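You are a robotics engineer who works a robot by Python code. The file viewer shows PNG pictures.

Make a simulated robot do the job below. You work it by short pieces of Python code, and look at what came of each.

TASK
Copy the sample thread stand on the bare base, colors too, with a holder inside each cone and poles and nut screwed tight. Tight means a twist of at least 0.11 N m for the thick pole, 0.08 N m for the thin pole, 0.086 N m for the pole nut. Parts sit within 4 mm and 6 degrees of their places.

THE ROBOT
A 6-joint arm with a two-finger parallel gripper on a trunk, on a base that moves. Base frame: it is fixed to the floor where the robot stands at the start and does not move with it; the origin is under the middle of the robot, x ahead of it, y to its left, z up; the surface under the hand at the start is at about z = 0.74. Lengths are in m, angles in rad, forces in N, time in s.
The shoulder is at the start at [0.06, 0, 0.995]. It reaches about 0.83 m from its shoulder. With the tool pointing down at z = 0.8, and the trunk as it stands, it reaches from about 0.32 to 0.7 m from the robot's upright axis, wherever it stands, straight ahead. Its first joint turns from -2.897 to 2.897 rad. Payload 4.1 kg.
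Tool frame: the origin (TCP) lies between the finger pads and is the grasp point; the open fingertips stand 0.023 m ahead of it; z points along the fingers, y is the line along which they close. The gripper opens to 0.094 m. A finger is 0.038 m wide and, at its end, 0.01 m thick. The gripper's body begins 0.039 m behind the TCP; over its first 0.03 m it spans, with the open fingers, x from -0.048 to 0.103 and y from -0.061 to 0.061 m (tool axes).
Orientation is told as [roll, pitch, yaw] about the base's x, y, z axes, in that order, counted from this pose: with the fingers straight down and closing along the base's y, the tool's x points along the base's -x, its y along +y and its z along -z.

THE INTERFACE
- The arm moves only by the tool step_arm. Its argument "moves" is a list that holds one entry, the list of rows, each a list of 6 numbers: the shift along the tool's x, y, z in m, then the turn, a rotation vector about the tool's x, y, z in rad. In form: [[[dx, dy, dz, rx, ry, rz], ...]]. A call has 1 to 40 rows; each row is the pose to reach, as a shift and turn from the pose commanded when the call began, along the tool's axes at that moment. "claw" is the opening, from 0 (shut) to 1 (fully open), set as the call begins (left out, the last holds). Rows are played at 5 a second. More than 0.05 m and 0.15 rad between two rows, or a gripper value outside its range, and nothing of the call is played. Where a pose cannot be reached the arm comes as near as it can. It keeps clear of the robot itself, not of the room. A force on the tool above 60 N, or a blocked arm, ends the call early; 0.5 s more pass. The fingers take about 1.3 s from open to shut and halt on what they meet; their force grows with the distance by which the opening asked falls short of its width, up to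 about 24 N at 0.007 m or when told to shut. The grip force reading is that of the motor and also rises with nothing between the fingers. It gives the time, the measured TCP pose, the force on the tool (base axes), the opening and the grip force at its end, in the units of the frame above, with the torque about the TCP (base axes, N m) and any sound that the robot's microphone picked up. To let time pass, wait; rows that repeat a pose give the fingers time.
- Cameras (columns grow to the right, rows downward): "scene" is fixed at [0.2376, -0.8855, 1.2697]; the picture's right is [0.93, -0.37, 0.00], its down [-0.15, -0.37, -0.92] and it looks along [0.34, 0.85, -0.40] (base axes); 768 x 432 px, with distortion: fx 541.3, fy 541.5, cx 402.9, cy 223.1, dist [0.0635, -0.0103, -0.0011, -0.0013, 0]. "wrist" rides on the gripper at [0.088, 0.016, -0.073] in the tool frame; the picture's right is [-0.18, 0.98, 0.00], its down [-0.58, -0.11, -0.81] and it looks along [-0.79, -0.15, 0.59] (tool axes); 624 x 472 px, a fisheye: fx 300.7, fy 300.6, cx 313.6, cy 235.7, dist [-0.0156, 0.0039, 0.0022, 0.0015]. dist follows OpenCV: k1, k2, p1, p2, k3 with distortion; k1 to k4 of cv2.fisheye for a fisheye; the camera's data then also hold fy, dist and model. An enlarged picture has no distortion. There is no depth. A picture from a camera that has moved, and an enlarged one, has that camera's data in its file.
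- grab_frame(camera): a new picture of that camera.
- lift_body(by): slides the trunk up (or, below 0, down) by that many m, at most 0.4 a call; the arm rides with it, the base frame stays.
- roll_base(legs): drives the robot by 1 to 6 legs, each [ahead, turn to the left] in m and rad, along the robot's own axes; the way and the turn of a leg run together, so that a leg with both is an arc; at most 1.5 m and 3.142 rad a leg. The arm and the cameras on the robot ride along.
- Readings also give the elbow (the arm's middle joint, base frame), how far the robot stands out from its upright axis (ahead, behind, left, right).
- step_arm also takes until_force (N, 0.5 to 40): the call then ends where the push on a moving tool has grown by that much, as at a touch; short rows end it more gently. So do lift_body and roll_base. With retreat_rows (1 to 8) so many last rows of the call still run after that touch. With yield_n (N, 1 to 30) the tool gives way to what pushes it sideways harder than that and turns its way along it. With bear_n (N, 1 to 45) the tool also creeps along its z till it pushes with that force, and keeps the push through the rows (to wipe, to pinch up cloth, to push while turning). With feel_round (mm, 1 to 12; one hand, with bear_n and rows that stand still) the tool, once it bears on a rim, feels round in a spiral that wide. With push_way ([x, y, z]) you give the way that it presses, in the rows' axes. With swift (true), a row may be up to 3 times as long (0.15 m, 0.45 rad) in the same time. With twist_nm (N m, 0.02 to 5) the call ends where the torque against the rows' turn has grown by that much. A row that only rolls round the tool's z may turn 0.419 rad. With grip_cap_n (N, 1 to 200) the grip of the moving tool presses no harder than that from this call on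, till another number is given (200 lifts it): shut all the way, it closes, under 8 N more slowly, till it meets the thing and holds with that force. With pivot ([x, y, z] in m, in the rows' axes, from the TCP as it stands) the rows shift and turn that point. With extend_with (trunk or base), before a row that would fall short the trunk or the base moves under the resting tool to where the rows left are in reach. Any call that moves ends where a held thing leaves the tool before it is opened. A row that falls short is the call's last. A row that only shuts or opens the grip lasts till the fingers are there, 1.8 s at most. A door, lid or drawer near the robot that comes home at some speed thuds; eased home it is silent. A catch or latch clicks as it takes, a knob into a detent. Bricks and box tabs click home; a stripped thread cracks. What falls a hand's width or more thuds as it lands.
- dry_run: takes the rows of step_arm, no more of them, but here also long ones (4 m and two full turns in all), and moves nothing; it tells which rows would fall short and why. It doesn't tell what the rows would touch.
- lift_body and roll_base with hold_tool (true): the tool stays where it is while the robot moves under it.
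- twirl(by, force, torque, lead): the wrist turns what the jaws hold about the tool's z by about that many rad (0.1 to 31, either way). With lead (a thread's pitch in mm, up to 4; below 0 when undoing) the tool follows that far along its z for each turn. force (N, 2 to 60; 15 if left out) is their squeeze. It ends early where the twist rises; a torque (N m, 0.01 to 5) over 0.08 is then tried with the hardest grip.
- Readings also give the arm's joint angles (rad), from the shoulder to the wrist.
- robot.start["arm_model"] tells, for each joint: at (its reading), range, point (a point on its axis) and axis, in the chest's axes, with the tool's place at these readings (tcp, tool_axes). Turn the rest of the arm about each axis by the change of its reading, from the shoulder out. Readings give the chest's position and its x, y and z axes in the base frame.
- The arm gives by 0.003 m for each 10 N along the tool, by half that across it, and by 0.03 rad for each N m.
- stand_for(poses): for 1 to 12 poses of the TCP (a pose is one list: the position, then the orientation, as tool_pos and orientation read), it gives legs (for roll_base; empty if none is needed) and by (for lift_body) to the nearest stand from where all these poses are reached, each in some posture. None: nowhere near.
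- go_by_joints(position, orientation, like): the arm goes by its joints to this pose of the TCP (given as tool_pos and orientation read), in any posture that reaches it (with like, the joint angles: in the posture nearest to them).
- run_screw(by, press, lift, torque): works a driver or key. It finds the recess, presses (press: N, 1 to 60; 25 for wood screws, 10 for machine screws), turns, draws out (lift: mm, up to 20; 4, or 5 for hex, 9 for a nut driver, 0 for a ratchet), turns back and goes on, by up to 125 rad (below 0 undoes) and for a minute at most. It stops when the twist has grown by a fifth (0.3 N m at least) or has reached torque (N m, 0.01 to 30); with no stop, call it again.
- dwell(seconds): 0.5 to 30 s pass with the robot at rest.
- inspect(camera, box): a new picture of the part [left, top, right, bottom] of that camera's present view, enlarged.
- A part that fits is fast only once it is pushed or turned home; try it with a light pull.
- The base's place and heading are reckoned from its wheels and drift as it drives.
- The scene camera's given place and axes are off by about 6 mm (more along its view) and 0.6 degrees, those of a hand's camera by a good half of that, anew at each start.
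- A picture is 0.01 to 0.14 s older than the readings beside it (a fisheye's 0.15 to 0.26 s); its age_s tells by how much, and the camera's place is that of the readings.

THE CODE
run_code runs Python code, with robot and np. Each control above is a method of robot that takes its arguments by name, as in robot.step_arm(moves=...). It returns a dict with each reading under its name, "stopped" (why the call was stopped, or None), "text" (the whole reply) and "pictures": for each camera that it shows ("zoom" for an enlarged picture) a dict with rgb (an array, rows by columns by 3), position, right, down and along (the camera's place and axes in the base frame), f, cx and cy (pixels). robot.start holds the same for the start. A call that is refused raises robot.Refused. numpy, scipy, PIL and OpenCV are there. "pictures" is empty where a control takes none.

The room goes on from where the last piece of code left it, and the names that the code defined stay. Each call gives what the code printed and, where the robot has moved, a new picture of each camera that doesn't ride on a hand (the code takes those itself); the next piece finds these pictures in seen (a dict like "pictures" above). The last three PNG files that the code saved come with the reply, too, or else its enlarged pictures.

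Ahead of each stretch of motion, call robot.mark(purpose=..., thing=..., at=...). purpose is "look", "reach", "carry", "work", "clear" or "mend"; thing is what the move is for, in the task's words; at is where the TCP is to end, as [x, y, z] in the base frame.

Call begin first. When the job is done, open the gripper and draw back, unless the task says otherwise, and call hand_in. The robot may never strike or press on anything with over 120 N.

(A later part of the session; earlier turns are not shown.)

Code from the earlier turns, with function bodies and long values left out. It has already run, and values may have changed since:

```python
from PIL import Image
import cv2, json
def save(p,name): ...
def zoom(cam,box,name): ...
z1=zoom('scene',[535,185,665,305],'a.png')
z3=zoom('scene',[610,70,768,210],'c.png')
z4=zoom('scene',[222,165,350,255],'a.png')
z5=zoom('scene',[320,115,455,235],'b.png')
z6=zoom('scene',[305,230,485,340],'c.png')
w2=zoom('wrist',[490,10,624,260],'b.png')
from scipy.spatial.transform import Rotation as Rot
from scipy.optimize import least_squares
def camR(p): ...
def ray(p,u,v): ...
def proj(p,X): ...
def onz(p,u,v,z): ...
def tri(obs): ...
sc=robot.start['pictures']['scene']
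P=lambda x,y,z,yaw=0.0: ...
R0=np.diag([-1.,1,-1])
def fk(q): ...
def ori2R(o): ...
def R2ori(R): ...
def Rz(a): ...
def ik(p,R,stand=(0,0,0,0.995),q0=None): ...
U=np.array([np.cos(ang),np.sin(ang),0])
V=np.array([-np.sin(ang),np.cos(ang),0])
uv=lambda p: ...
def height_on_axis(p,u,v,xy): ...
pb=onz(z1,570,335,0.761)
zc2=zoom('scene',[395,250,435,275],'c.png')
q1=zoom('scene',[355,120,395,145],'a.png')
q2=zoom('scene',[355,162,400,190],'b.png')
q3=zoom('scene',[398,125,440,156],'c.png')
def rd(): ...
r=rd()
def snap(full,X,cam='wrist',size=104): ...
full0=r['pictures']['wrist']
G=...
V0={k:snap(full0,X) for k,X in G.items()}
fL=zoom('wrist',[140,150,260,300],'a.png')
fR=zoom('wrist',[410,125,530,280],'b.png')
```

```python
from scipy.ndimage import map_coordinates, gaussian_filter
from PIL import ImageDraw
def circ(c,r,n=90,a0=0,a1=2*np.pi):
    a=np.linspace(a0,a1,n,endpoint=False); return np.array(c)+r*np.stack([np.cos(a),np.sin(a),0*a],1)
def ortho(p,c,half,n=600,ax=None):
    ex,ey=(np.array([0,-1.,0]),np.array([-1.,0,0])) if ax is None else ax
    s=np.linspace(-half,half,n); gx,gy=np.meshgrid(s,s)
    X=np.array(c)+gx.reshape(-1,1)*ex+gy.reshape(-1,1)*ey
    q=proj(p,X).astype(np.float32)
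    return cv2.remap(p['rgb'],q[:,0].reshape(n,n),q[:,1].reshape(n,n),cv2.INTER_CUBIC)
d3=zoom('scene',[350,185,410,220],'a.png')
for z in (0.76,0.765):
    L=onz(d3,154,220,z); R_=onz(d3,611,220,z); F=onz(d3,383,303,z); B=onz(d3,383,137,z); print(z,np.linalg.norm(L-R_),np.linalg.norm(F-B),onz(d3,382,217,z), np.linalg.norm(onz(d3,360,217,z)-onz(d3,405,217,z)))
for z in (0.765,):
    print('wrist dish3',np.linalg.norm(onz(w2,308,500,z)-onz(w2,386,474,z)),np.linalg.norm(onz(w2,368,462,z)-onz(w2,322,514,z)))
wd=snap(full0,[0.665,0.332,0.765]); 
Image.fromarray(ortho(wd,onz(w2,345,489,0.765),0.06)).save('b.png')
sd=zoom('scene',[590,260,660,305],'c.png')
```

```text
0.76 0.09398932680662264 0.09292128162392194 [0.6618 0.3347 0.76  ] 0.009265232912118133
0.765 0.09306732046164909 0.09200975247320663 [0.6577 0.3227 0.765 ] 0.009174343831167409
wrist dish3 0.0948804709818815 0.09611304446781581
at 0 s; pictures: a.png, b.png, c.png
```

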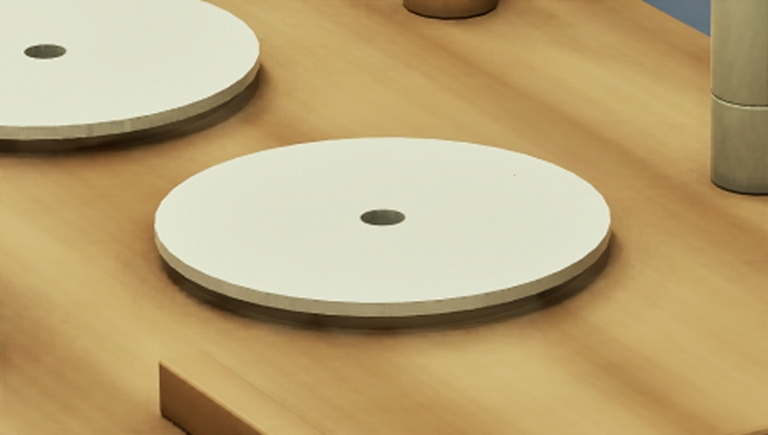

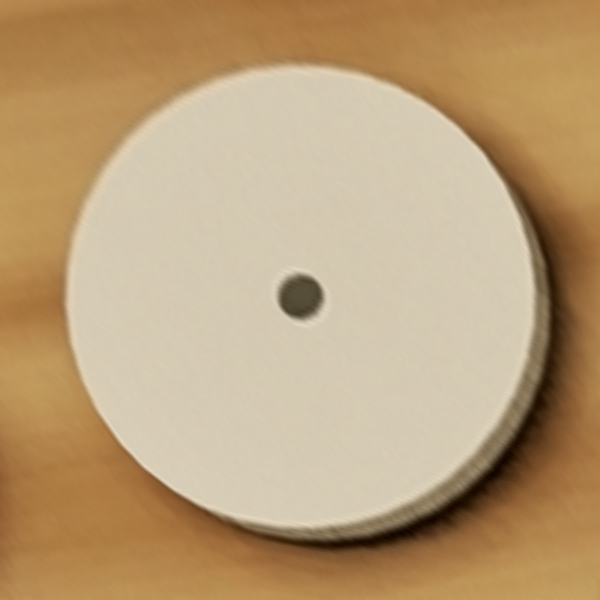

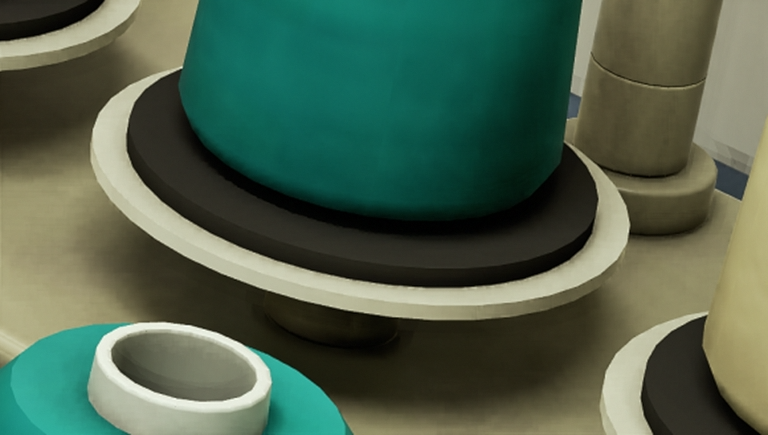

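```python
g1=zoom('scene',[200,20,400,155],'a.png')
tp=np.array(robot.start['tool_pos'])
def draw(p,polys,name,scale=1):
    im=Image.fromarray(p['rgb']); d=ImageDraw.Draw(im)
    for X in polys:
        q=proj(p,X)
        if len(q)==1: 
            x,y=q[0]; d.line([x-4,y,x+4,y],fill=(255,0,0)); d.line([x,y-4,x,y+4],fill=(255,0,0))
        else: d.line([tuple(a) for a in q],fill=(255,0,0))
    im.save(name)
def rect(x0,x1,y0,y1,z): return np.array([[x0,y0,z],[x1,y0,z],[x1,y1,z],[x0,y1,z],[x0,y0,z]])
T=lambda X:tp+np.atleast_2d(X)@R0.T
g2=zoom('scene',[270,50,370,155],'b.png')
draw(g2,[T(rect(-.019,.019,-.057,-.047,.023)),T(rect(-.019,.019,.047,.057,.023)),T(rect(-.048,.103,-.061,.061,-.039)),T(rect(-.03,.03,-.061,.061,-.039))],'c.png')
# rail edge from the wrist camera
for q in [(150,289),(320,275),(490,262),(150,345),(320,352),(497,330),(320,470)]:
    o,d=ray(full0,*q); o=R0.T@(o-tp); d=R0.T@d
    print(q,[ (o+d*(z-o[2])/d[2]).round(4).tolist() for z in (-0.039,)], [(o+d*(x-o[0])/d[0]).round(4).tolist() for x in (0.03,)])
```

```text
(150, 289) [[0.0254, -0.0436, -0.039]] [[0.03, -0.0391, -0.0415]]
(320, 275) [[0.0272, 0.0075, -0.039]] [[0.03, 0.008, -0.0405]]
(490, 262) [[0.0235, 0.0505, -0.039]] [[0.03, 0.0472, -0.0424]]
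(150, 345) [[-0.039, -0.0962, -0.039]] [[0.03, -0.0345, -0.0574]]
(320, 352) [[-0.045, -0.0045, -0.039]] [[0.03, 0.0078, -0.0581]]
(497, 330) [[-0.0469, 0.0801, -0.039]] [[0.03, 0.0443, -0.0583]]
(320, 470) [[0.3077, 0.0538, -0.039]] [[0.03, 0.0077, -0.0819]]
at 0 s; pictures: a.png, b.png, c.png
```

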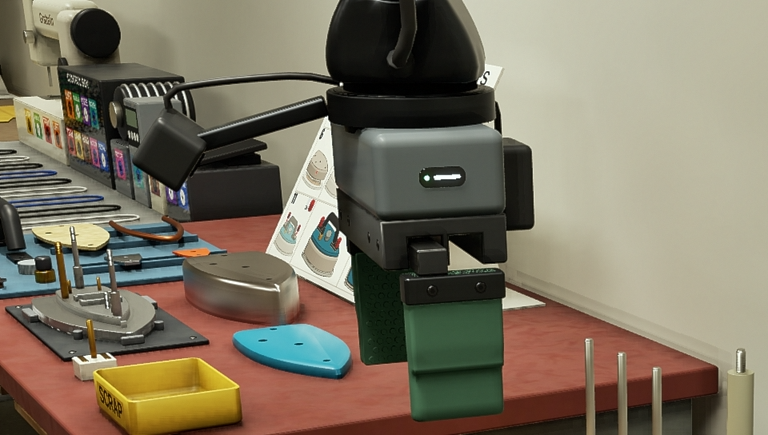

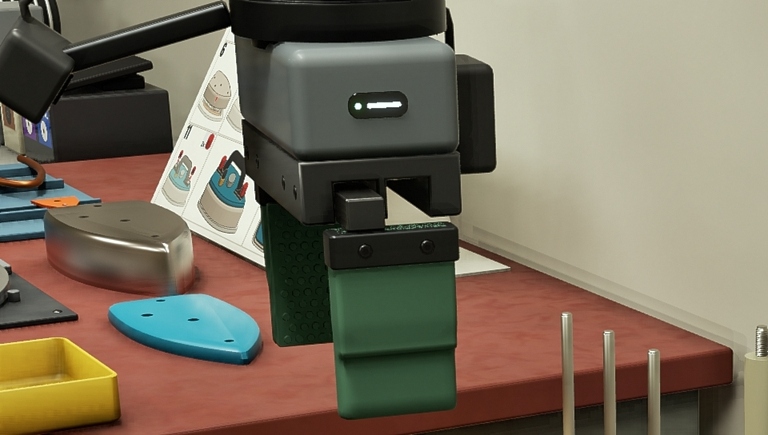

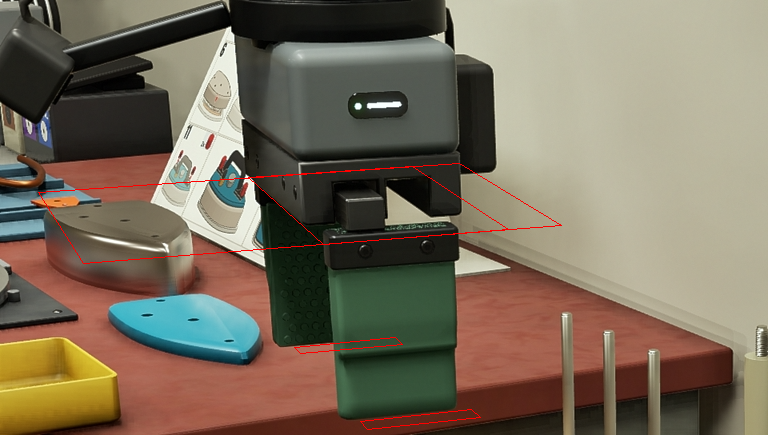

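```python
robot.mark(purpose='reach',thing='spindle',at=[0.506,0.419,1.14])
r=robot.lift_body(by=0.06); print(r['text'])
r=robot.roll_base(legs=[[0,0.876],[0.234,0]]); print(r['text'])
last=r
fa=rd()['pictures']['wrist']; save(fa,'a.png')
Rt=ori2R(r['orientation']); print(Rt.T@(fa['position']-np.array(r['tool_pos'])), camR(fa)@Rt, camR(full0)@ori2R(robot.start['orientation']))
```

```text
time_s: 1.3
tool_pos: [0.413, -0.1214, 1.1395]
orientation: [0.001, -0.001, 0.0]
ft_force: [-0.3, 0.0, -0.9]
ft_torque: [-0.03, 0.0, -0.03]
opening: 0.0938
finger_force: 0.1
joint angles: [0.332, 0.003, 0.0, 1.82, 0.0, 1.316, -0.332]
elbow: [0.0963, -0.0132, 1.3638]
trunk travel left (down, up): [-0.485, 0.105]
robot x, y, heading: [-0.0016, -0.001, 0.0]
stands out: [0.46, 0.255, 0.279, 0.268]
chest position: [0.0004, -0.0003, 1.0543]
chest axes: [[1.0, 0.0, 0.0], [0.0, 1.0, -0.0001], [0.0, 0.0001, 1.0]]
time_s: 5.2
tool_pos: [0.5138, 0.4144, 1.1411]
orientation: [0.001, 0.004, 0.866]
ft_force: [-0.1, 0.0, -0.3]
ft_torque: [-0.03, 0.02, 0.02]
opening: 0.0938
finger_force: 0.1
joint angles: [0.332, 0.005, 0.0, 1.82, 0.0, 1.318, -0.332]
elbow: [0.2251, 0.2411, 1.3723]
trunk travel left (down, up): [-0.485, 0.105]
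robot x, y, heading: [0.1529, 0.1792, 0.869]
stands out: [0.462, 0.262, 0.279, 0.268]
chest position: [0.1529, 0.178, 1.0542]
chest axes: [[0.6487, 0.761, -0.0014], [-0.761, 0.6487, 0.0], [0.0009, 0.0011, 1.0]]
[ 0.0887  0.0185 -0.0725] [[-0.1851  0.9827 -0.0003]
 [-0.5808 -0.1097 -0.8065]
 [-0.7926 -0.1492  0.5912]] [[-0.1831  0.9831  0.0008]
 [-0.5833 -0.108  -0.805 ]
 [-0.7913 -0.1478  0.5932]]
at 5 s; pictures: scene, a.png
```

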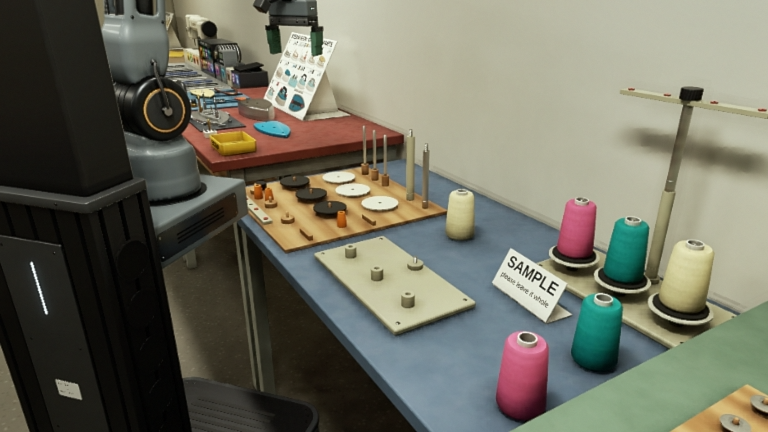

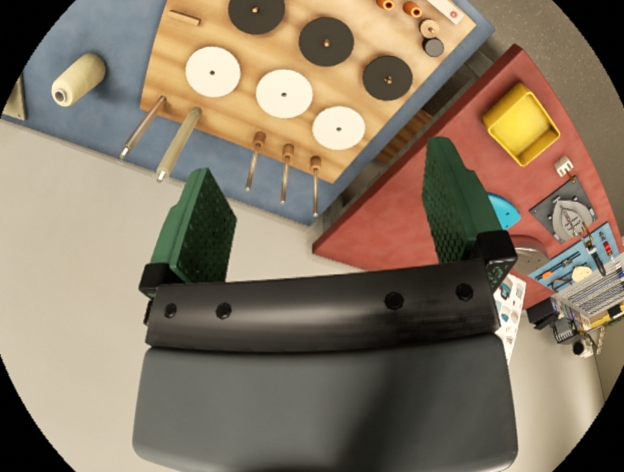

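```python
VIEWS=[]
def newview(tag=''):
    f=rd()['pictures']['wrist']
    v={'full':f,'tag':tag,'tp':np.array(last['tool_pos']),'ori':np.array(last['orientation']),'q':last['joint angles'],'z':{},'m':{}}
    VIEWS.append(v); return v
def fitcirc(p,c,r,w=0.003,arc=None,n=120,sign=0,iters=3,fixr=False):
    # circle in the level plane z=c[2]; edges by colour gradient along the radius
    c=np.array(c,float); img=gaussian_filter(p['rgb'].astype(float),(0.8,0.8,0)); H,W=img.shape[:2]
    a=np.linspace(0,2*np.pi,n,endpoint=False) if arc is None else np.linspace(arc[0],arc[1],n)
    D=np.stack([np.cos(a),np.sin(a),0*a],1)
    for it in range(iters):
        s=np.linspace(-w,w,61); X=c+(r+s)[None,:,None]*D[:,None,:]
        q=proj(p,X.reshape(-1,3)); ok=((q[:,0]>1)&(q[:,0]<W-2)&(q[:,1]>1)&(q[:,1]<H-2)).reshape(n,-1).all(1)
        I=np.stack([map_coordinates(img[...,k],[q[:,1],q[:,0]],order=1) for k in range(3)],-1).reshape(n,-1,3)
        g=np.gradient(gaussian_filter(I,(0,1,0)),axis=1)
        m=np.linalg.norm(g,axis=2) if sign==0 else sign*g.sum(2)
        j=m[:,2:-2].argmax(1)+2; k=np.arange(n)
        den=m[k,j-1]-2*m[k,j]+m[k,j+1]; off=np.clip(0.5*(m[k,j-1]-m[k,j+1])/np.where(den==0,-1,den),-1,1)
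        E=c+(r+s[j]+off*(s[1]-s[0]))[:,None]*D
        E=E[ok]
        if len(E)<10: return None
        f=lambda x:np.hypot(E[:,0]-x[0],E[:,1]-x[1])-(r if fixr else x[2])
        so=least_squares(f,[c[0],c[1],r],loss='cauchy',f_scale=max(w/20,8e-5),x_scale=1e-3)
        c[:2]=so.x[:2]; r=r if fixr else so.x[2]; w=max(w/2,0.0006)
    res=f(so.x)
    return {'c':c,'r':r,'inl':float(np.mean(np.abs(res)<0.00025)),'E':E}
def tile(p,c,half,fits=(),n=300,label=''):
    im=Image.fromarray(ortho(p,c,half,n)); d=ImageDraw.Draw(im)
    tq=lambda X:(n-1)/2+np.stack([-(X[:,1]-c[1]),-(X[:,0]-c[0])],1)/half*(n-1)/2
    for f in fits:
        if f is None: continue
        for x,y in tq(circ(f['c'],f['r'],40)): d.point((x,y),fill=(255,0,0)); d.point((x+1,y),fill=(255,0,0))
        x,y=tq(f['c'][None])[0]; d.line([x-3,y,x+3,y],fill=(255,0,0)); d.line([x,y-3,x,y+3],fill=(255,0,0))
    d.text((2,2),label,fill=(0,255,255)); return np.array(im)
def montage(ts,name,cols=4):
    ts=list(ts); h,w=ts[0].shape[:2]
    while len(ts)%cols: ts.append(np.zeros_like(ts[0]))
    Image.fromarray(np.vstack([np.hstack(ts[i:i+cols]) for i in range(0,len(ts),cols)])).save(name)
v=newview('A0')
px={'d3':(212,73,0.763,0.0465),'d2':(284,94,0.763,0.0465),'d1':(338,129,0.763,0.0465),'p3':(256,8,0.765,0.0415),'p2':(326,41,0.765,0.0415),'p1':(388,77,0.765,0.0415),'nut':(433,47,0.766,0.016)}
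ts=[]
for k,(a,b,z,r_) in px.items():
    c=onz(v['full'],a,b,z); p=snap(v['full'],c); v['z'][k]=p
    f=fitcirc(p,c,r_,w=0.005); v['m'][k]=f
    print(k,f['c'],round(f['r'],4),f['inl']); ts.append(tile(p,c,r_*1.3,[f],label=k))
montage(ts,'a.png')
v['z']['sp']=zoom('wrist',[230,120,334,224],'b.png')
v['z']['poles']=zoom('wrist',[105,85,209,189],'c.png')
```

```text
d3 [0.679  0.3434 0.763 ] 0.0459 0.9333333333333333
d2 [0.6472 0.4634 0.763 ] 0.0461 0.9083333333333333
d1 [0.6433 0.5791 0.763 ] 0.0462 0.9416666666666667
p3 [0.5513 0.3441 0.765 ] 0.0409 0.9647058823529412
p2 [0.5336 0.4571 0.765 ] 0.0411 0.8083333333333333
p1 [0.5162 0.5711 0.765 ] 0.041 0.7916666666666666
nut [0.4234 0.5816 0.766 ] 0.0157 0.675
at 5 s; pictures: a.png, b.png, c.png
```

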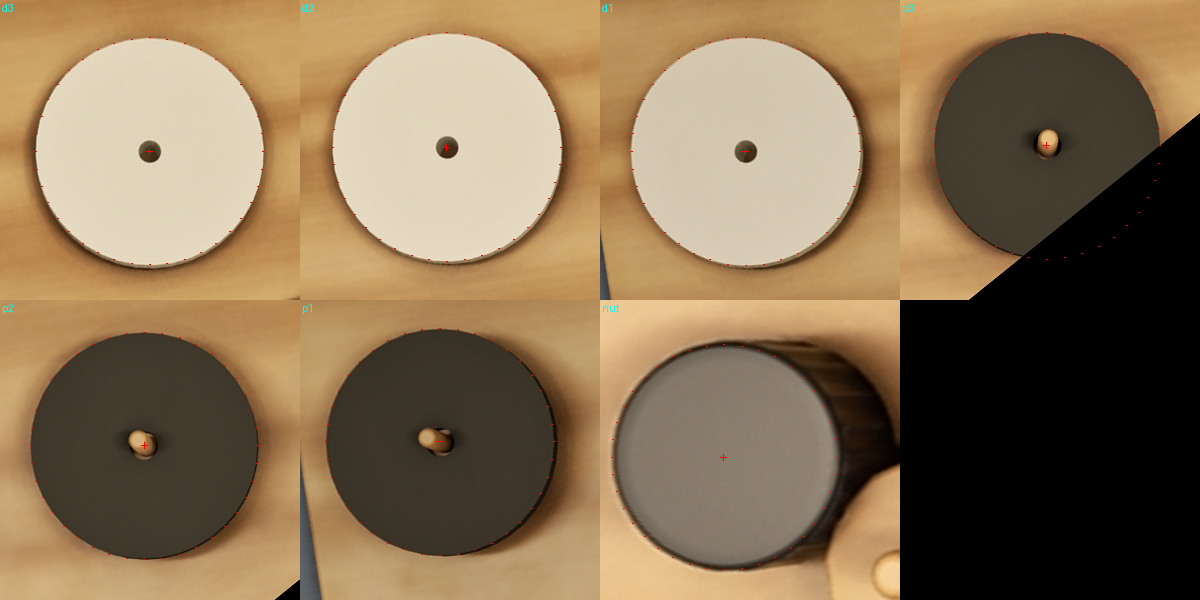

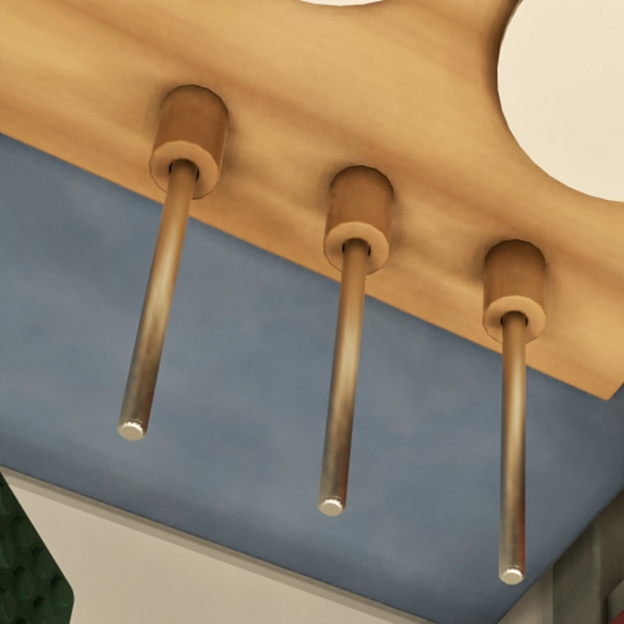

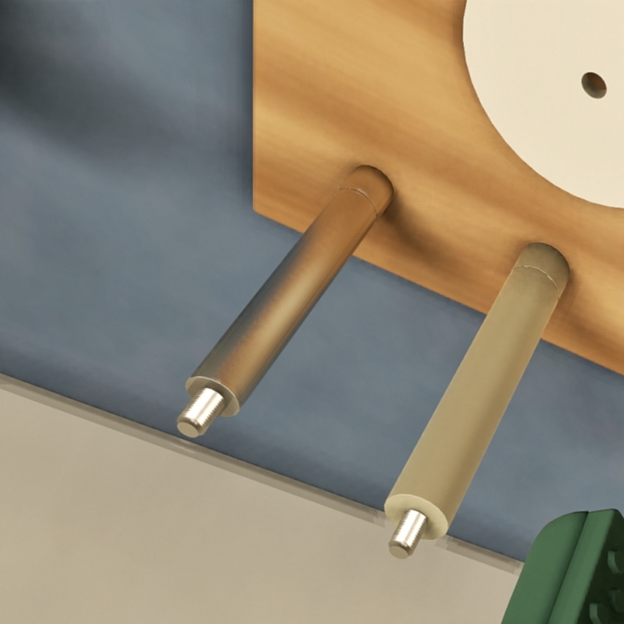

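```python
p=v['z']['sp']
SP={}
for k,top,hol in [('sp3',(132,431),(181,170)),('sp2',(331,507),(356,248)),('sp1',(512,576),(514,320))]:
    h=onz(p,*hol,0.779); f=fitcirc(p,h,0.011,w=0.002); print(k,f['c'],f['r'],f['inl'],height_on_axis(p,*top,f['c'])); SP[k]=f['c']; v['m']['h'+k]=f
p=v['z']['poles']
print('thick',onz(p,401,550,0.94),onz(p,542,268,0.749),'thin',onz(p,190,427,0.918),onz(p,369,190,0.749))
# mount: nominal axes
RC=np.array([[-0.184,0.9829,0.0],[-0.582,-0.109,-0.8058],[-0.792,-0.1483,0.5922]]); RC=Rot.from_matrix(RC).as_matrix()
TC=np.array([0.088,0.0163,-0.073])
def toolcam(p,t=None,Rc=None):
    q=dict(p); Rc=RC if Rc is None else Rc; q['position']=TC if t is None else t; q['right'],q['down'],q['along']=Rc; return q
obs=[(fL,(370,101),(0.0185,-0.0475,0.0225)),(fL,(493,300),(-0.0185,-0.0475,0.0225)),(fR,(106,118),(0.0185,0.0475,0.0225)),(fR,(70,330),(-0.0185,0.0475,0.0225))]
for p,q,X in obs: print(q,proj(toolcam(p),np.array(X))[0], onz(toolcam(p),*q,0.0225))
s=least_squares(lambda t:np.concatenate([proj(toolcam(p,t),np.array(X))[0]-q for p,q,X in obs]),TC); print(s.x,s.fun)
```

```text
sp3 [0.7512 0.4812 0.779 ] 0.010861479583058182 0.7916666666666666 (np.float64(0.8934512115935171), np.float64(0.0008094229435212279), np.float64(0.4614802303697429))
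sp2 [0.7422 0.5403 0.779 ] 0.010871852295043448 0.725 (np.float64(0.8933164879851032), np.float64(0.0011187410900096873), np.float64(0.4749097984650282))
sp1 [0.7332 0.5997 0.779 ] 0.010956015891244635 0.6916666666666667 (np.float64(0.8932194924117137), np.float64(0.001083826379651484), np.float64(0.4953207232273453))
thick [0.7651 0.3532 0.94  ] [0.773  0.3533 0.749 ] thin [0.7778 0.2854 0.918 ] [0.7848 0.2847 0.749 ]
(370, 101) [329.9903  96.8767] [ 0.0171 -0.0433  0.0225]
(493, 300) [464.6757 301.3888] [-0.0189 -0.0435  0.0225]
(106, 118) [ 93.7221 102.8059] [0.0162 0.0492 0.0225]
(70, 330) [ 58.6965 325.9676] [-0.0197  0.0492  0.0225]
[ 0.0917  0.0139 -0.0755] [ 0.2669  3.1103  0.8114  1.9424 -0.29   -3.7114 -0.8198 -1.3207]
at 5 s; pictures: none, as the robot has not moved
```

```python
from scipy.interpolate import CubicSpline, PchipInterpolator
from scipy.spatial.transform import Slerp
CMD={'p':np.array(last['tool_pos'],float),'R':ori2R([0.001,0.002,0.867])}
LOG=[]
def RY(yaw,tilt=0.0,roll=0.0): return Rz(yaw)@R0@Rot.from_rotvec([0,tilt,0]).as_matrix()@Rot.from_rotvec([roll,0,0]).as_matrix()
def path(wps,vmax=0.042,wmax=0.13,blend=0.04,minrows=2,ease=True):
    P=[CMD['p']]; Rs=[CMD['R']]
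    for w in wps:
        P.append(np.array(w[0],float)); Rs.append(Rs[-1] if len(w)<2 or w[1] is None else w[1])
    P=np.array(P); RR=Rot.from_matrix(np.array(Rs))
    seg=np.array([max(np.linalg.norm(P[i+1]-P[i])/vmax,(RR[i+1]*RR[i].inv()).magnitude()/wmax,1e-4) for i in range(len(P)-1)])
    S=np.r_[0,np.cumsum(seg)]; sl=Slerp(S,RR); tot=S[-1]
    def pos(s):
        for i in range(1,len(P)-1):   # rounded corners
            b=min(blend/vmax,seg[i-1]*0.5,seg[i]*0.5)
            if abs(s-S[i])<b:
                t=(s-S[i]+b)/(2*b); a=P[i]+(P[i-1]-P[i])*b/seg[i-1]; c=P[i]+(P[i+1]-P[i])*b/seg[i]
                return (1-t)**2*a+2*t*(1-t)*P[i]+t*t*c
        return np.array([np.interp(s,S,P[:,k]) for k in range(3)])
    n=max(minrows,int(np.ceil(tot))+(2 if ease and tot>0.6 else 0))
    w=np.ones(n)
    if ease and n>=3:
        w[0]=0.5; w[-1]=0.3
        if n>=5: w[-2]=0.7
    while tot*w.max()/w.sum()>1.05: w=np.insert(w,len(w)//2,1.0)
    ss=np.minimum(np.cumsum(w)/w.sum()*tot,tot)
    return [(pos(s),sl(s).as_matrix()) for s in ss]
def rows_of(ps): return [[float(x) for x in np.r_[CMD['R'].T@(p-CMD['p']),Rot.from_matrix(CMD['R'].T@R).as_rotvec()]] for p,R in ps]
def brief(r):
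    d=np.array(r['tool_pos'])-CMD['p']; e=Rot.from_matrix(ori2R(r['orientation'])@CMD['R'].T).as_rotvec()
    print('t',r['time_s'],'pos',r['tool_pos'],'ori',r['orientation'],'F',r['ft_force'],'T',r['ft_torque'],'open',r['opening'],'grip',r['finger_force'],'| meas-cmd',(d*1000).round(1),(e*1000).round(0),'| stop',r['stopped'])
    std=('time_s','tool_pos','orientation','ft_force','ft_torque','opening','finger_force','joint angles','elbow','trunk travel','robot x','stands out','chest')
    for l in r['text'].split('\n'):
        if not l.startswith(std): print('   >',l)
def play(ps,hold=0,**kw):
    global last
    ps=list(ps)+[ps[-1]]*hold
    r=robot.step_arm(moves=[rows_of(ps)],**kw); last=r
    if r['stopped'] is None and 'bear_n' not in kw and 'yield_n' not in kw: CMD['p'],CMD['R']=np.array(ps[-1][0]),ps[-1][1]
    else:
        CMD['p']=np.array(r['tool_pos'],float)
        if 'twist_nm' in kw or 'yield_n' in kw or np.linalg.norm(Rot.from_matrix(ps[-1][1]@CMD['R'].T).as_rotvec())>0.01: CMD['R']=ori2R(r['orientation'])
    LOG.append((CMD['p'].copy(),CMD['R'].copy(),r)); brief(r); return r
def go(*wps,vmax=0.042,wmax=0.13,blend=0.04,minrows=2,hold=0,ease=True,**kw):
    return play(path(wps,vmax,wmax,blend,minrows,ease),hold=hold,**kw)
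def dry(*wps):
    print(robot.dry_run(moves=[rows_of(path(wps))])['text'])
def newview(tag=''):
    robot.dwell  # no motion needed
    f=rd()['pictures']['wrist']
    v={'full':f,'tag':tag,'tp':np.array(last['tool_pos']),'ori':np.array(last['orientation']),'q':last['joint angles'],'cp':CMD['p'].copy(),'cR':CMD['R'].copy(),'r':last,'z':{},'m':{}}
    VIEWS.append(v)
    print('cam in tool(meas)',(ori2R(v['ori']).T@(f['position']-v['tp'])*1000).round(1),'cam in cmd',(v['cR'].T@(f['position']-v['cp'])*1000).round(1),'rot',(Rot.from_matrix(camR(f).T@RC@v['cR'].T).as_rotvec()*1000).round(1))
    return v
VIEWS[0].update(cp=CMD['p'].copy(),cR=CMD['R'].copy(),r=last)
dry(([0.73,0.475,0.94],RY(0.35)),([0.748,0.481,0.873],RY(0.35)))
robot.mark(purpose='reach',thing='spindle',at=[0.748,0.481,0.873])
go(([0.73,0.475,0.94],RY(0.35)),claw=0.36,hold=1)
v=newview('A1'); save(v['full'],'a.png')
```

```text
every row is in reach
t 7.5 pos [0.7287, 0.4721, 0.9393] ori [0.004, -0.001, 0.352] F [-0.2, -0.2, -0.7] T [0.0, 0.02, 0.01] open 0.0344 grip 0.0 | meas-cmd [-1.3 -2.9 -0.7] [4. 0. 2.] | stop None
   > joints allow a turn about the tool's z of: [2.793, -2.967]
cam in tool(meas) [ 87.4  18.3 -73.8] cam in cmd [ 89.7  15.6 -73.1] rot [ 3.5 -1.6  0.5]
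at 8 s; pictures: scene, a.png
```

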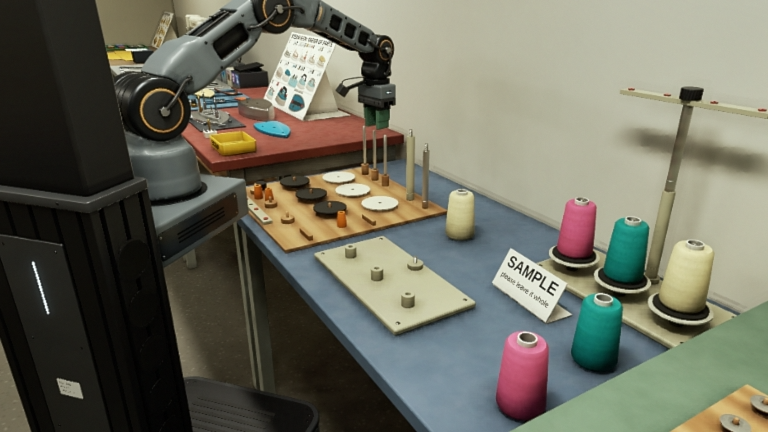

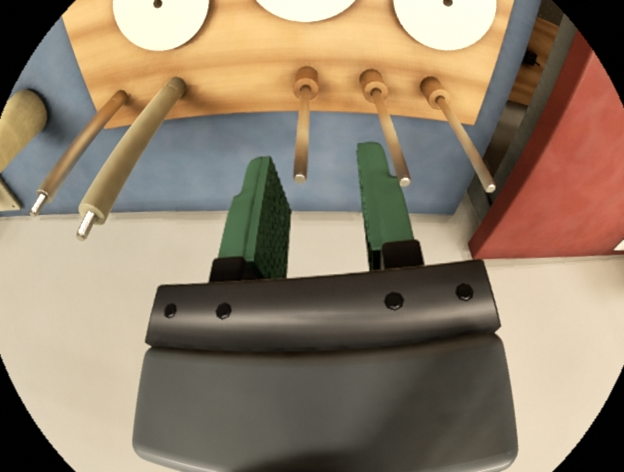

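```python
def zbox(u,v,s=104):
    l=int(np.clip(u-s/2,0,624-s)); t=int(np.clip(v-s/2,0,472-s)); return robot.inspect(camera='wrist',box=[l,t,l+s,t+s])['pictures']['zoom']
def meas(v,k,c,r,w=0.003,size=104,p=None,**kw):
    p=snap(v['full'],c,size=size) if p is None else p; v['z'][k]=p
    f=fitcirc(p,c,r,w=w,**kw); v['m'][k]=f
    if f is not None: print(k,f['c'],round(f['r'],5),round(f['inl'],2))
    return tile(p,f['c'] if f else c,r*1.6,[f],label=k)
ts=[]
for k,q in [('hsp3',(306,90)),('hsp2',(375,91)),('hsp1',(438,99))]: ts.append(meas(v,k,onz(v['full'],*q,0.779),0.011,w=0.002))
for k,q in [('sp3',(300,178)),('sp2',(404,182)),('sp1',(491,189))]: ts.append(meas(v,k,onz(v['full'],*q,0.893),0.003,w=0.0015))
ts.append(meas(v,'d3',onz(v['full'],158,4,0.763),0.046,w=0.005,size=130))
ts.append(meas(v,'d1',onz(v['full'],447,2,0.763),0.046,w=0.005,size=130))
v0=VIEWS[0]
for k,q in [('sp3',(132,431)),('sp2',(331,507)),('sp1',(512,576))]: ts.append(meas(v0,k,onz(v0['z']['sp'],*q,0.893),0.003,w=0.0012,p=v0['z']['sp']))
montage(ts,'a.png')
v['z']['fing']=zbox(315,180,150); save(v['z']['fing'],'b.png')
v['z']['poles']=zbox(70,205); save(v['z']['poles'],'c.png')
def triv(k,vs):
    return tri([(w['full'],*proj(w['full'],w['m'][k]['c'])[0]) for w in vs])
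for k in ['hsp3','hsp2','hsp1','sp3','sp2','sp1','d3','d1']: print(k,*triv(k,VIEWS[:2]))
```

```text
hsp3 [0.7532 0.4719 0.779 ] 0.01072 0.79
hsp2 [0.7444 0.5304 0.779 ] 0.01074 0.86
hsp1 [0.7356 0.5895 0.779 ] 0.01081 0.72
sp3 [0.752  0.4707 0.893 ] 0.00338 0.7
sp2 [0.7438 0.5289 0.893 ] 0.00312 0.72
sp1 [0.7353 0.5883 0.893 ] 0.00305 0.72
d3 [0.6837 0.339  0.763 ] 0.04469 1.0
d1 [0.6483 0.5696 0.763 ] 0.04567 1.0
sp3 [0.7522 0.4804 0.893 ] 0.0033 0.75
sp2 [0.7434 0.5395 0.893 ] 0.00329 0.76
sp1 [0.7346 0.5991 0.893 ] 0.00335 0.68
hsp3 [0.7406 0.4734 0.7986] [0.0038, 0.0038]
hsp2 [0.7401 0.5334 0.7845] [0.0049, 0.0049]
hsp1 [0.7441 0.6049 0.7604] [0.0044, 0.0044]
sp3 [0.719  0.4673 0.928 ] [0.0004, 0.0004]
sp2 [0.8202 0.5831 0.8077] [0.004, 0.004]
sp1 [0.7582 0.6188 0.8656] [0.001, 0.001]
d3 [0.6812 0.3418 0.7641] [0.003, 0.003]
d1 [0.6483 0.5799 0.751 ] [0.0046, 0.0046]
at 8 s; pictures: a.png, b.png, c.png
```

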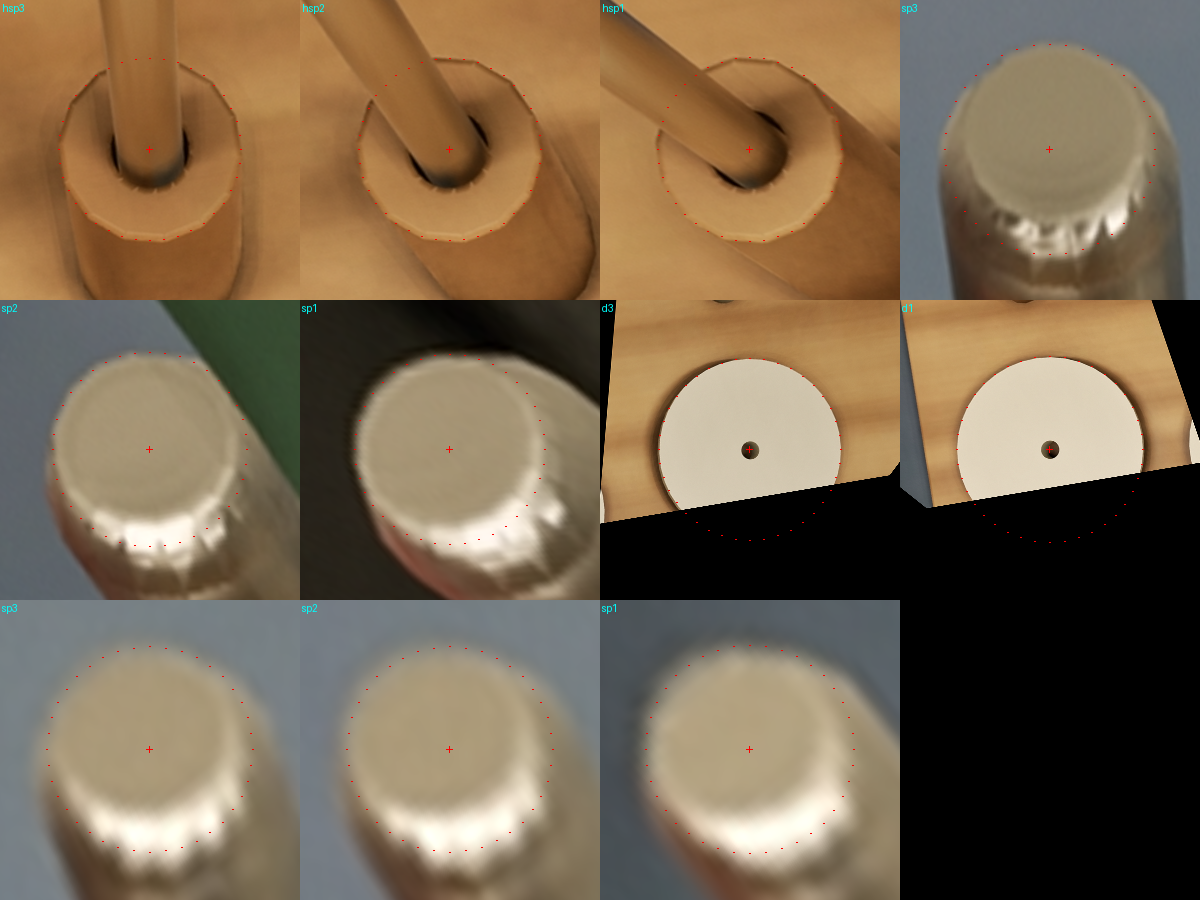

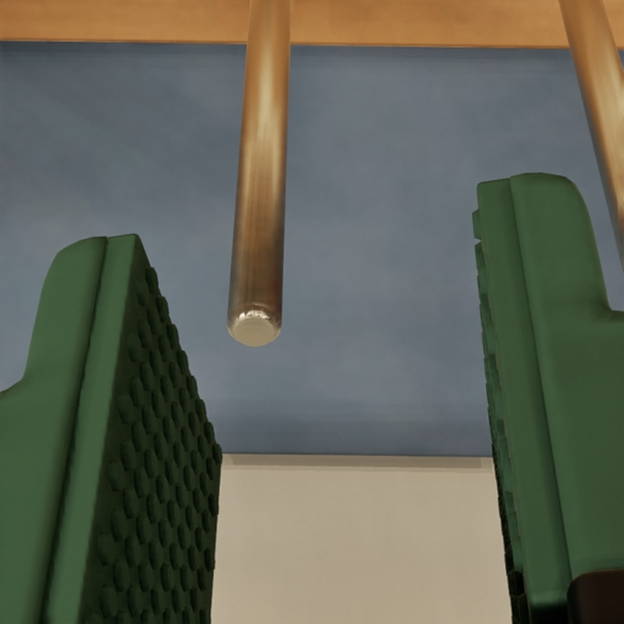

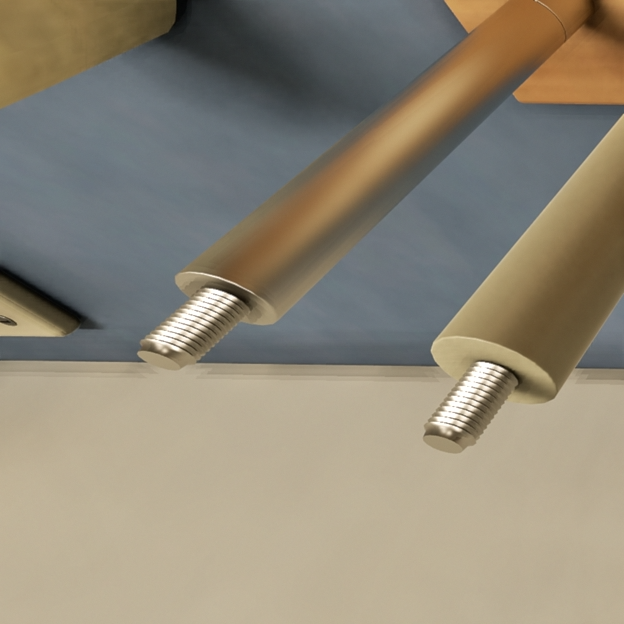

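```python
import re
def camrays(v,k):
    f=v['m'][k]; full=v['full']; E=f['E']
    e=np.abs(np.hypot(*(E[:,:2]-f['c'][:2]).T)-f['r']); E=E[e<0.0004]
    cam=f.get('cam',full)
    # summary: 8 points on the fitted circle within the seen arc
    a=np.arctan2(E[:,1]-f['c'][1],E[:,0]-f['c'][0]); a=a[np.linspace(0,len(a)-1,9).astype(int)[:-1]]
    X=f['c']+f['r']*np.stack([np.cos(a),np.sin(a),0*a],1)
    return (X-np.array(cam['position']))@camR(cam).T
KIND=lambda k:re.sub(r'\d+$','',k)
def toolpose(v):   # tool pose implied by the camera reading and the nominal mount
    R=camR(v['full']).T@RC; R=Rot.from_matrix(R).as_matrix(); return np.array(v['full']['position'])-R@TC,R
MOUNT=np.r_[0.0025,-0.0024,-0.002,0,0,0]
def mount(m=None):
    m=MOUNT if m is None else m; return TC+m[:3],RC@Rot.from_rotvec(m[3:]).as_matrix().T
FING=[(fL,(370,101),(0.0185,-0.0475,0.0225)),(fL,(493,300),(-0.0185,-0.0475,0.0225)),(fR,(106,118),(0.0185,0.0475,0.0225)),(fR,(70,330),(-0.0185,0.0475,0.0225))]
h=0.0344/2+0.0006; pf=v['z']['fing']
FING+=[(pf,(136,235),(0.0185,-h,0.0225)),(pf,(221,450),(-0.0185,-h,0.0225)),(pf,(478,183),(0.0185,h,0.0225))]
def BA(views,sp=0.0008,sr=0.002,skip=(),same_xy=(),zprior={},verbose=True,fix_mount=False):
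    keys=sorted({k for v in views for k in v['m'] if v['m'][k] is not None and k not in skip}); kinds=sorted({KIND(k) for k in keys})
    ob=[(i,k,camrays(v,k)) for i,v in enumerate(views) for k in v['m'] if k in keys and v['m'][k] is not None]
    first={k:next(v['m'][k] for v in views if v['m'].get(k) is not None) for k in keys}
    nv=len(views); o1=6; o2=o1+6*nv; o3=o2+2*len(keys)
    x0=np.r_[MOUNT,np.zeros(6*nv),np.concatenate([first[k]['c'][:2] for k in keys]),np.concatenate([[first[k]['c'][2],first[k]['r']] for k in [next(k for k in keys if KIND(k)==t) for t in kinds]])]
    base=[toolpose(v) for v in views]
    def res(x):
        t,Rc=mount(x[:6]); out=[(x[:6]-MOUNT)/1e-6] if fix_mount else [x[:3]/0.004,x[3:6]/0.006]
        cams=[]
        for i in range(nv):
            d=x[o1+6*i:o1+6*i+6]; out+=[d[:3]/sp,d[3:]/sr]; R=Rot.from_rotvec(d[3:]).as_matrix()@base[i][1]
            cams.append((base[i][0]+d[:3]+R@t,R@Rc.T))
        for i,k,D in ob:
            j=keys.index(k); kk=kinds.index(KIND(k)); z,r_=x[o3+2*kk:o3+2*kk+2]; o,Rw=cams[i]; W=D@Rw.T
            X=o+W*((z-o[2])/W[:,2])[:,None]; out.append((np.hypot(X[:,0]-x[o2+2*j],X[:,1]-x[o2+2*j+1])-r_)/(0.0003 if r_<0.005 else 0.00015))
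        for a,b,s in same_xy:
            if a in keys and b in keys: out.append((x[o2+2*keys.index(a):][:2]-x[o2+2*keys.index(b):][:2])/s)
        for k,(z,s) in zprior.items():
            if k in kinds: out.append([(x[o3+2*kinds.index(k)]-z)/s])
        for p,q,X in FING: out.append((proj(toolcam(p,t,Rc),np.array(X))[0]-q)/(p['f']*0.0006/0.12))
        return np.concatenate(out)
    s=least_squares(res,x0,x_scale=1e-3,loss='soft_l1',f_scale=2.0); x=s.x
    F={k:(np.r_[x[o2+2*j:o2+2*j+2],x[o3+2*kinds.index(KIND(k))]],x[o3+2*kinds.index(KIND(k))+1]) for j,k in enumerate(keys)}
    D=[x[o1+6*i:o1+6*i+6] for i in range(nv)]
    if verbose:
        print('cost',round(s.cost,1),'n',len(s.fun),'mount',(x[:6]*1000).round(1))
        for v,d in zip(views,D): print('  ',v['tag'],(d*1000).round(1))
        for k in keys: print('  ',k,F[k][0],round(F[k][1],4))
    return x[:6],D,F
SAME=[('sp%d'%i,'hsp%d'%i,0.001) for i in (1,2,3)]
m,D,F=BA(VIEWS,same_xy=SAME)
m,D,F=BA(VIEWS,same_xy=SAME,sp=0.003,sr=0.008)
```

```text
cost 32.3 n 206 mount [ 3.  -0.7 -3.   7.9  6.1  8.4]
   A0 [-0.3 -2.1 -1.4  1.2 -0.1 -2.9]
   A1 [ 0.3  2.1  1.4 -1.4  1.5  0.8]
   d1 [0.6464 0.5698 0.76  ] 0.0465
   d2 [0.6494 0.4534 0.76  ] 0.0465
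   d3 [0.6807 0.3319 0.76  ] 0.0465
   hsp1 [0.7336 0.5869 0.7812] 0.0108
   hsp2 [0.7422 0.5279 0.7812] 0.0108
   hsp3 [0.7509 0.469  0.7812] 0.0108
   nut [0.4406 0.3544 1.2154] 0.0
   p1 [0.4407 0.3544 1.2156] 0.0
   p2 [0.4407 0.3544 1.2156] 0.0
   p3 [0.4407 0.3544 1.2156] 0.0
   sp1 [0.7336 0.5865 0.8958] 0.0032
   sp2 [0.7422 0.5275 0.8958] 0.0032
   sp3 [0.7507 0.4689 0.8958] 0.0032
cost 20.5 n 206 mount [ 3.3 -1.8 -2.6  5.9  2.2 -0.1]
   A0 [ 0.5 -2.7 -2.4 -1.9 -0.6 -3.7]
   A1 [-0.5  2.7  2.4 -4.4  4.1 -0.4]
   d1 [0.645  0.5689 0.7628] 0.0461
   d2 [0.6488 0.4535 0.7628] 0.0461
   d3 [0.6808 0.3332 0.7628] 0.0461
   hsp1 [0.7314 0.5864 0.7841] 0.0107
   hsp2 [0.7404 0.528  0.7841] 0.0107
   hsp3 [0.7494 0.4696 0.7841] 0.0107
   nut [0.4419 0.353  1.2143] 0.0
   p1 [0.4419 0.353  1.2143] 0.0
   p2 [0.4419 0.353  1.2143] 0.0
   p3 [0.4419 0.353  1.2143] 0.0
   sp1 [0.7315 0.5861 0.8975] 0.0032
   sp2 [0.7404 0.5277 0.8975] 0.0032
   sp3 [0.7492 0.4696 0.8975] 0.0032
at 8 s; pictures: none, as the robot has not moved
```

```python
ZP={'d':(0.763,0.002),'p':(0.765,0.003),'nut':(0.766,0.003)}
SK=('nut','p1','p2','p3')
m,D,F=BA(VIEWS,same_xy=SAME,sp=0.002,sr=0.004,zprior=ZP,skip=SK)
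MOUNT=m.copy()
def truepose(v,d=None):
    p,R=toolpose(v)
    if d is None: return p,R
    return p+d[:3],Rot.from_rotvec(d[3:]).as_matrix()@R
def corr(v,p=None,d=None):
    tp_,R=truepose(v,d); t,Rc=mount(); q=dict(v['full'] if p is None else p); q['position']=tp_+R@t; q['right'],q['down'],q['along']=Rc@R.T; return q
tp_,Rt=truepose(v,D[1]); X=F['sp3'][0]
print('true tool',tp_,R2ori(Rt),'spindle in tool',Rt.T@(X-tp_))
tgt=CMD['p']+(X-tp_)+[0,0,-0.020]; print(tgt)
go((tgt+[-0.002,0,0.04],None),(tgt,None),hold=1,blend=0.02)
v=newview('A2'); save(v['full'],'a.png')
v['z']['fing']=zbox(315,220,150); save(v['z']['fing'],'b.png')
s=snap(sc,[0.73,0.47,0.885],cam='scene',size=90); save(s,'c.png')
```

```text
cost 22.8 n 175 mount [ 3.2 -1.4 -2.8  7.4  4.1  1.6]
   A0 [ 0.4 -2.7 -2.1  0.4 -0.7 -2.8]
   A1 [-0.4  2.7  2.5 -2.4  2.7  0.6]
   d1 [0.6452 0.5691 0.7627] 0.0462
   d2 [0.649  0.4535 0.7627] 0.0462
   d3 [0.6809 0.3331 0.7627] 0.0462
   hsp1 [0.7317 0.5866 0.784 ] 0.0107
   hsp2 [0.7407 0.528  0.784 ] 0.0107
   hsp3 [0.7496 0.4696 0.784 ] 0.0107
   sp1 [0.7317 0.5863 0.8976] 0.0032
   sp2 [0.7406 0.5277 0.8976] 0.0032
   sp3 [0.7494 0.4696 0.8976] 0.0032
true tool [0.7284 0.4767 0.9428] [0.0014 0.0006 0.3511] spindle in tool [-0.0173 -0.014   0.0452]
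[0.7511 0.4678 0.8748]
t 8.8 pos [0.7502, 0.4659, 0.8747] ori [0.004, -0.003, 0.354] F [-0.2, 0.7, 0.5] T [0.0, 0.01, 0.01] open 0.0344 grip 0.0 | meas-cmd [-0.9 -1.9 -0.1] [ 5. -1.  4.] | stop None
   > joints allow a turn about the tool's z of: [2.793, -2.967]
cam in tool(meas) [ 88.5  18.5 -72.3] cam in cmd [ 90.2  16.3 -72. ] rot [ 4.1 -4.3  3.2]
at 9 s; pictures: scene, a.png, b.png, c.png
```

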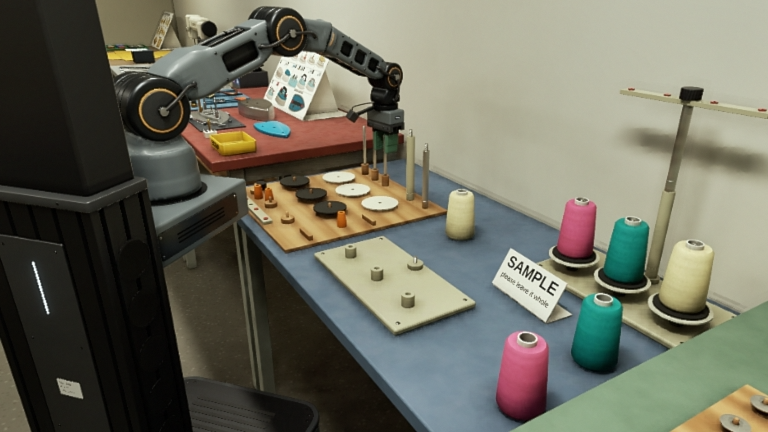

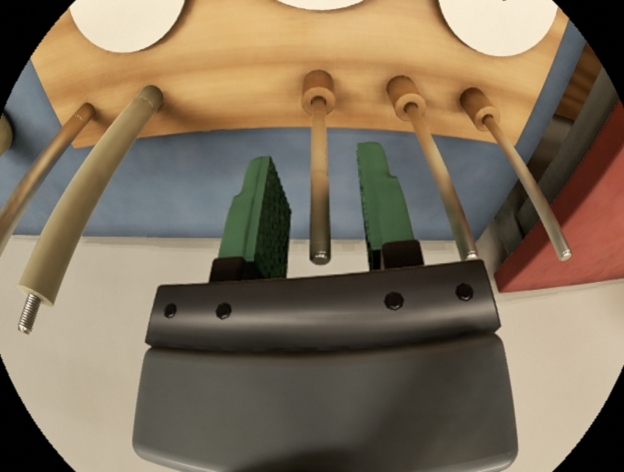

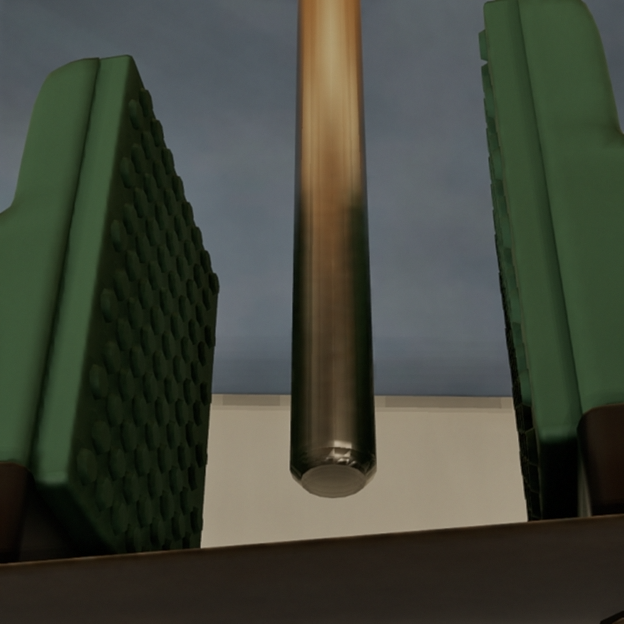

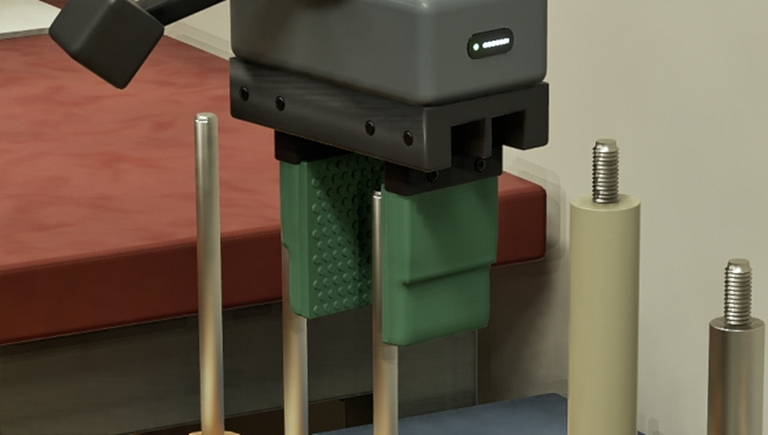

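```python
def meas(v,k,c,r,w=0.003,size=104,p=None,d=None,**kw):
    # c in the frame of the corrected camera
    cf=corr(v,d=d); u_,v_=proj(cf,c)[0]
    p=zbox(u_,v_,size) if p is None else p; v['z'][k]=p; cp=corr(v,p,d)
    f=fitcirc(cp,c,r,w=w,**kw); v['m'][k]=f
    if f is not None: f['cam']=cp; print(k,f['c'],round(f['r'],5),round(f['inl'],2))
    return tile(cp,f['c'] if f else c,r*1.6,[f],label=k)
cf=corr(v); ts=[]
for k,q in [('hsp3',(318,101)),('hsp2',(410,106)),('hsp1',(486,117))]: ts.append(meas(v,k,onz(cf,*q,0.783),0.0107,w=0.002))
ts.append(meas(v,'d3',onz(cf,126,52,0.763)-0.046*np.array([0.95,0.1,0]),0.046,w=0.008,size=130))
ts.append(meas(v,'d1',onz(cf,503,56,0.763)-0.046*np.array([0.85,0.5,0]),0.046,w=0.008,size=130))
montage(ts,'a.png',cols=5)
m,D,F=BA(VIEWS,same_xy=SAME,sp=0.002,sr=0.004,zprior=ZP,skip=SK)
MOUNT=m.copy()
tp_,Rt=truepose(v,D[2]); print('spindle in tool',Rt.T@(F['sp3'][0]-tp_),Rt.T@(F['hsp3'][0]-tp_))
def rod_edges(p,A,B,r,n=30,w=1.6):
    # silhouettes of a rod between A and B (frame of p): unit normals of the two planes through the camera
    img=gaussian_filter(p['rgb'].astype(float),(0.8,0.8,0)); o=np.array(p['position']); A=np.array(A,float); B=np.array(B,float)
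    nrm=np.cross(B-A,A-o); nrm/=np.linalg.norm(nrm); out=[]; pts=[]
    for sg in (-1,1):
        s=np.linspace(r*(1-w/2),r*(1+w/2),81)*sg; C=A+np.linspace(0,1,n)[:,None]*(B-A)
        X=C[:,None,:]+s[None,:,None]*nrm; q=proj(p,X.reshape(-1,3))
        I=np.stack([map_coordinates(img[...,k],[q[:,1],q[:,0]],order=1,mode='nearest') for k in range(3)],-1).reshape(n,-1,3)
        g=np.linalg.norm(np.gradient(gaussian_filter(I,(0,1,0)),axis=1),axis=2)
        g=g/np.maximum(g.max(1,keepdims=True),1e-6)
        best=None
        for a in range(2,79):
            for b in range(max(2,a-20),min(79,a+21)):
                sc_=g[np.arange(n),np.round(np.linspace(a,b,n)).astype(int)].sum()
                if best is None or sc_>best[0]: best=(sc_,a,b)
        out.append((s[best[1]],s[best[2]])); pts.append(np.array([A+s[best[1]]*nrm,B+s[best[2]]*nrm]))
    out=np.array(out)
    return {'off':out.mean(0),'rad':(out[1]-out[0])/2,'n':nrm,'pts':pts}
t_,Rc_=mount(); pz=toolcam(v['z']['fing'],t_,Rc_)
e=rod_edges(pz,[0,0,-0.015],[0,0,0.04],0.004,w=1.0); print(e['off'],e['rad'],e['n'])
print(proj(pz,[[0.0185,-h,0.0225],[0.0185,h,0.0225],[-0.0185,-h,0.0225]]))
draw(pz,e['pts'],'b.png')
```

```text
hsp3 [0.7463 0.4669 0.783 ] 0.01059 0.82
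hsp2 [0.7372 0.5246 0.783 ] 0.0106 0.82
hsp1 [0.7282 0.5823 0.783 ] 0.01063 0.8
d3 [0.6787 0.3325 0.763 ] 0.04532 1.0
d1 [0.6428 0.5641 0.763 ] 0.04546 0.99
cost 25.6 n 221 mount [ 3.1 -1.3 -2.8  7.9  4.4  2.3]
   A0 [-0.1 -3.6 -3.4  0.5 -0.6 -1.8]
   A1 [-1.2  1.5  1.5 -2.2  2.5  1.7]
   A2 [ 1.4  1.4  2.2 -0.4  0.2 -2.5]
   d1 [0.6442 0.5675 0.7623] 0.0461
   d2 [0.648  0.4522 0.7623] 0.0461
   d3 [0.6799 0.332  0.7623] 0.0461
   hsp1 [0.7306 0.585  0.7834] 0.0107
   hsp2 [0.7395 0.5267 0.7834] 0.0107
   hsp3 [0.7485 0.4684 0.7834] 0.0107
   sp1 [0.7306 0.5848 0.8968] 0.0032
   sp2 [0.7395 0.5264 0.8968] 0.0032
   sp3 [0.7483 0.4684 0.8968] 0.0032
spindle in tool [ 0.0022  0.0002 -0.0204] [ 0.0026 -0.0001  0.093 ]
[0.0003 0.0004] [0.004 0.004] [ 0.1622 -0.9868  0.    ]
[[131.3244  54.9525]
 [481.5862   1.5277]
 [219.5791 288.7727]]
at 9 s; pictures: a.png, b.png
```

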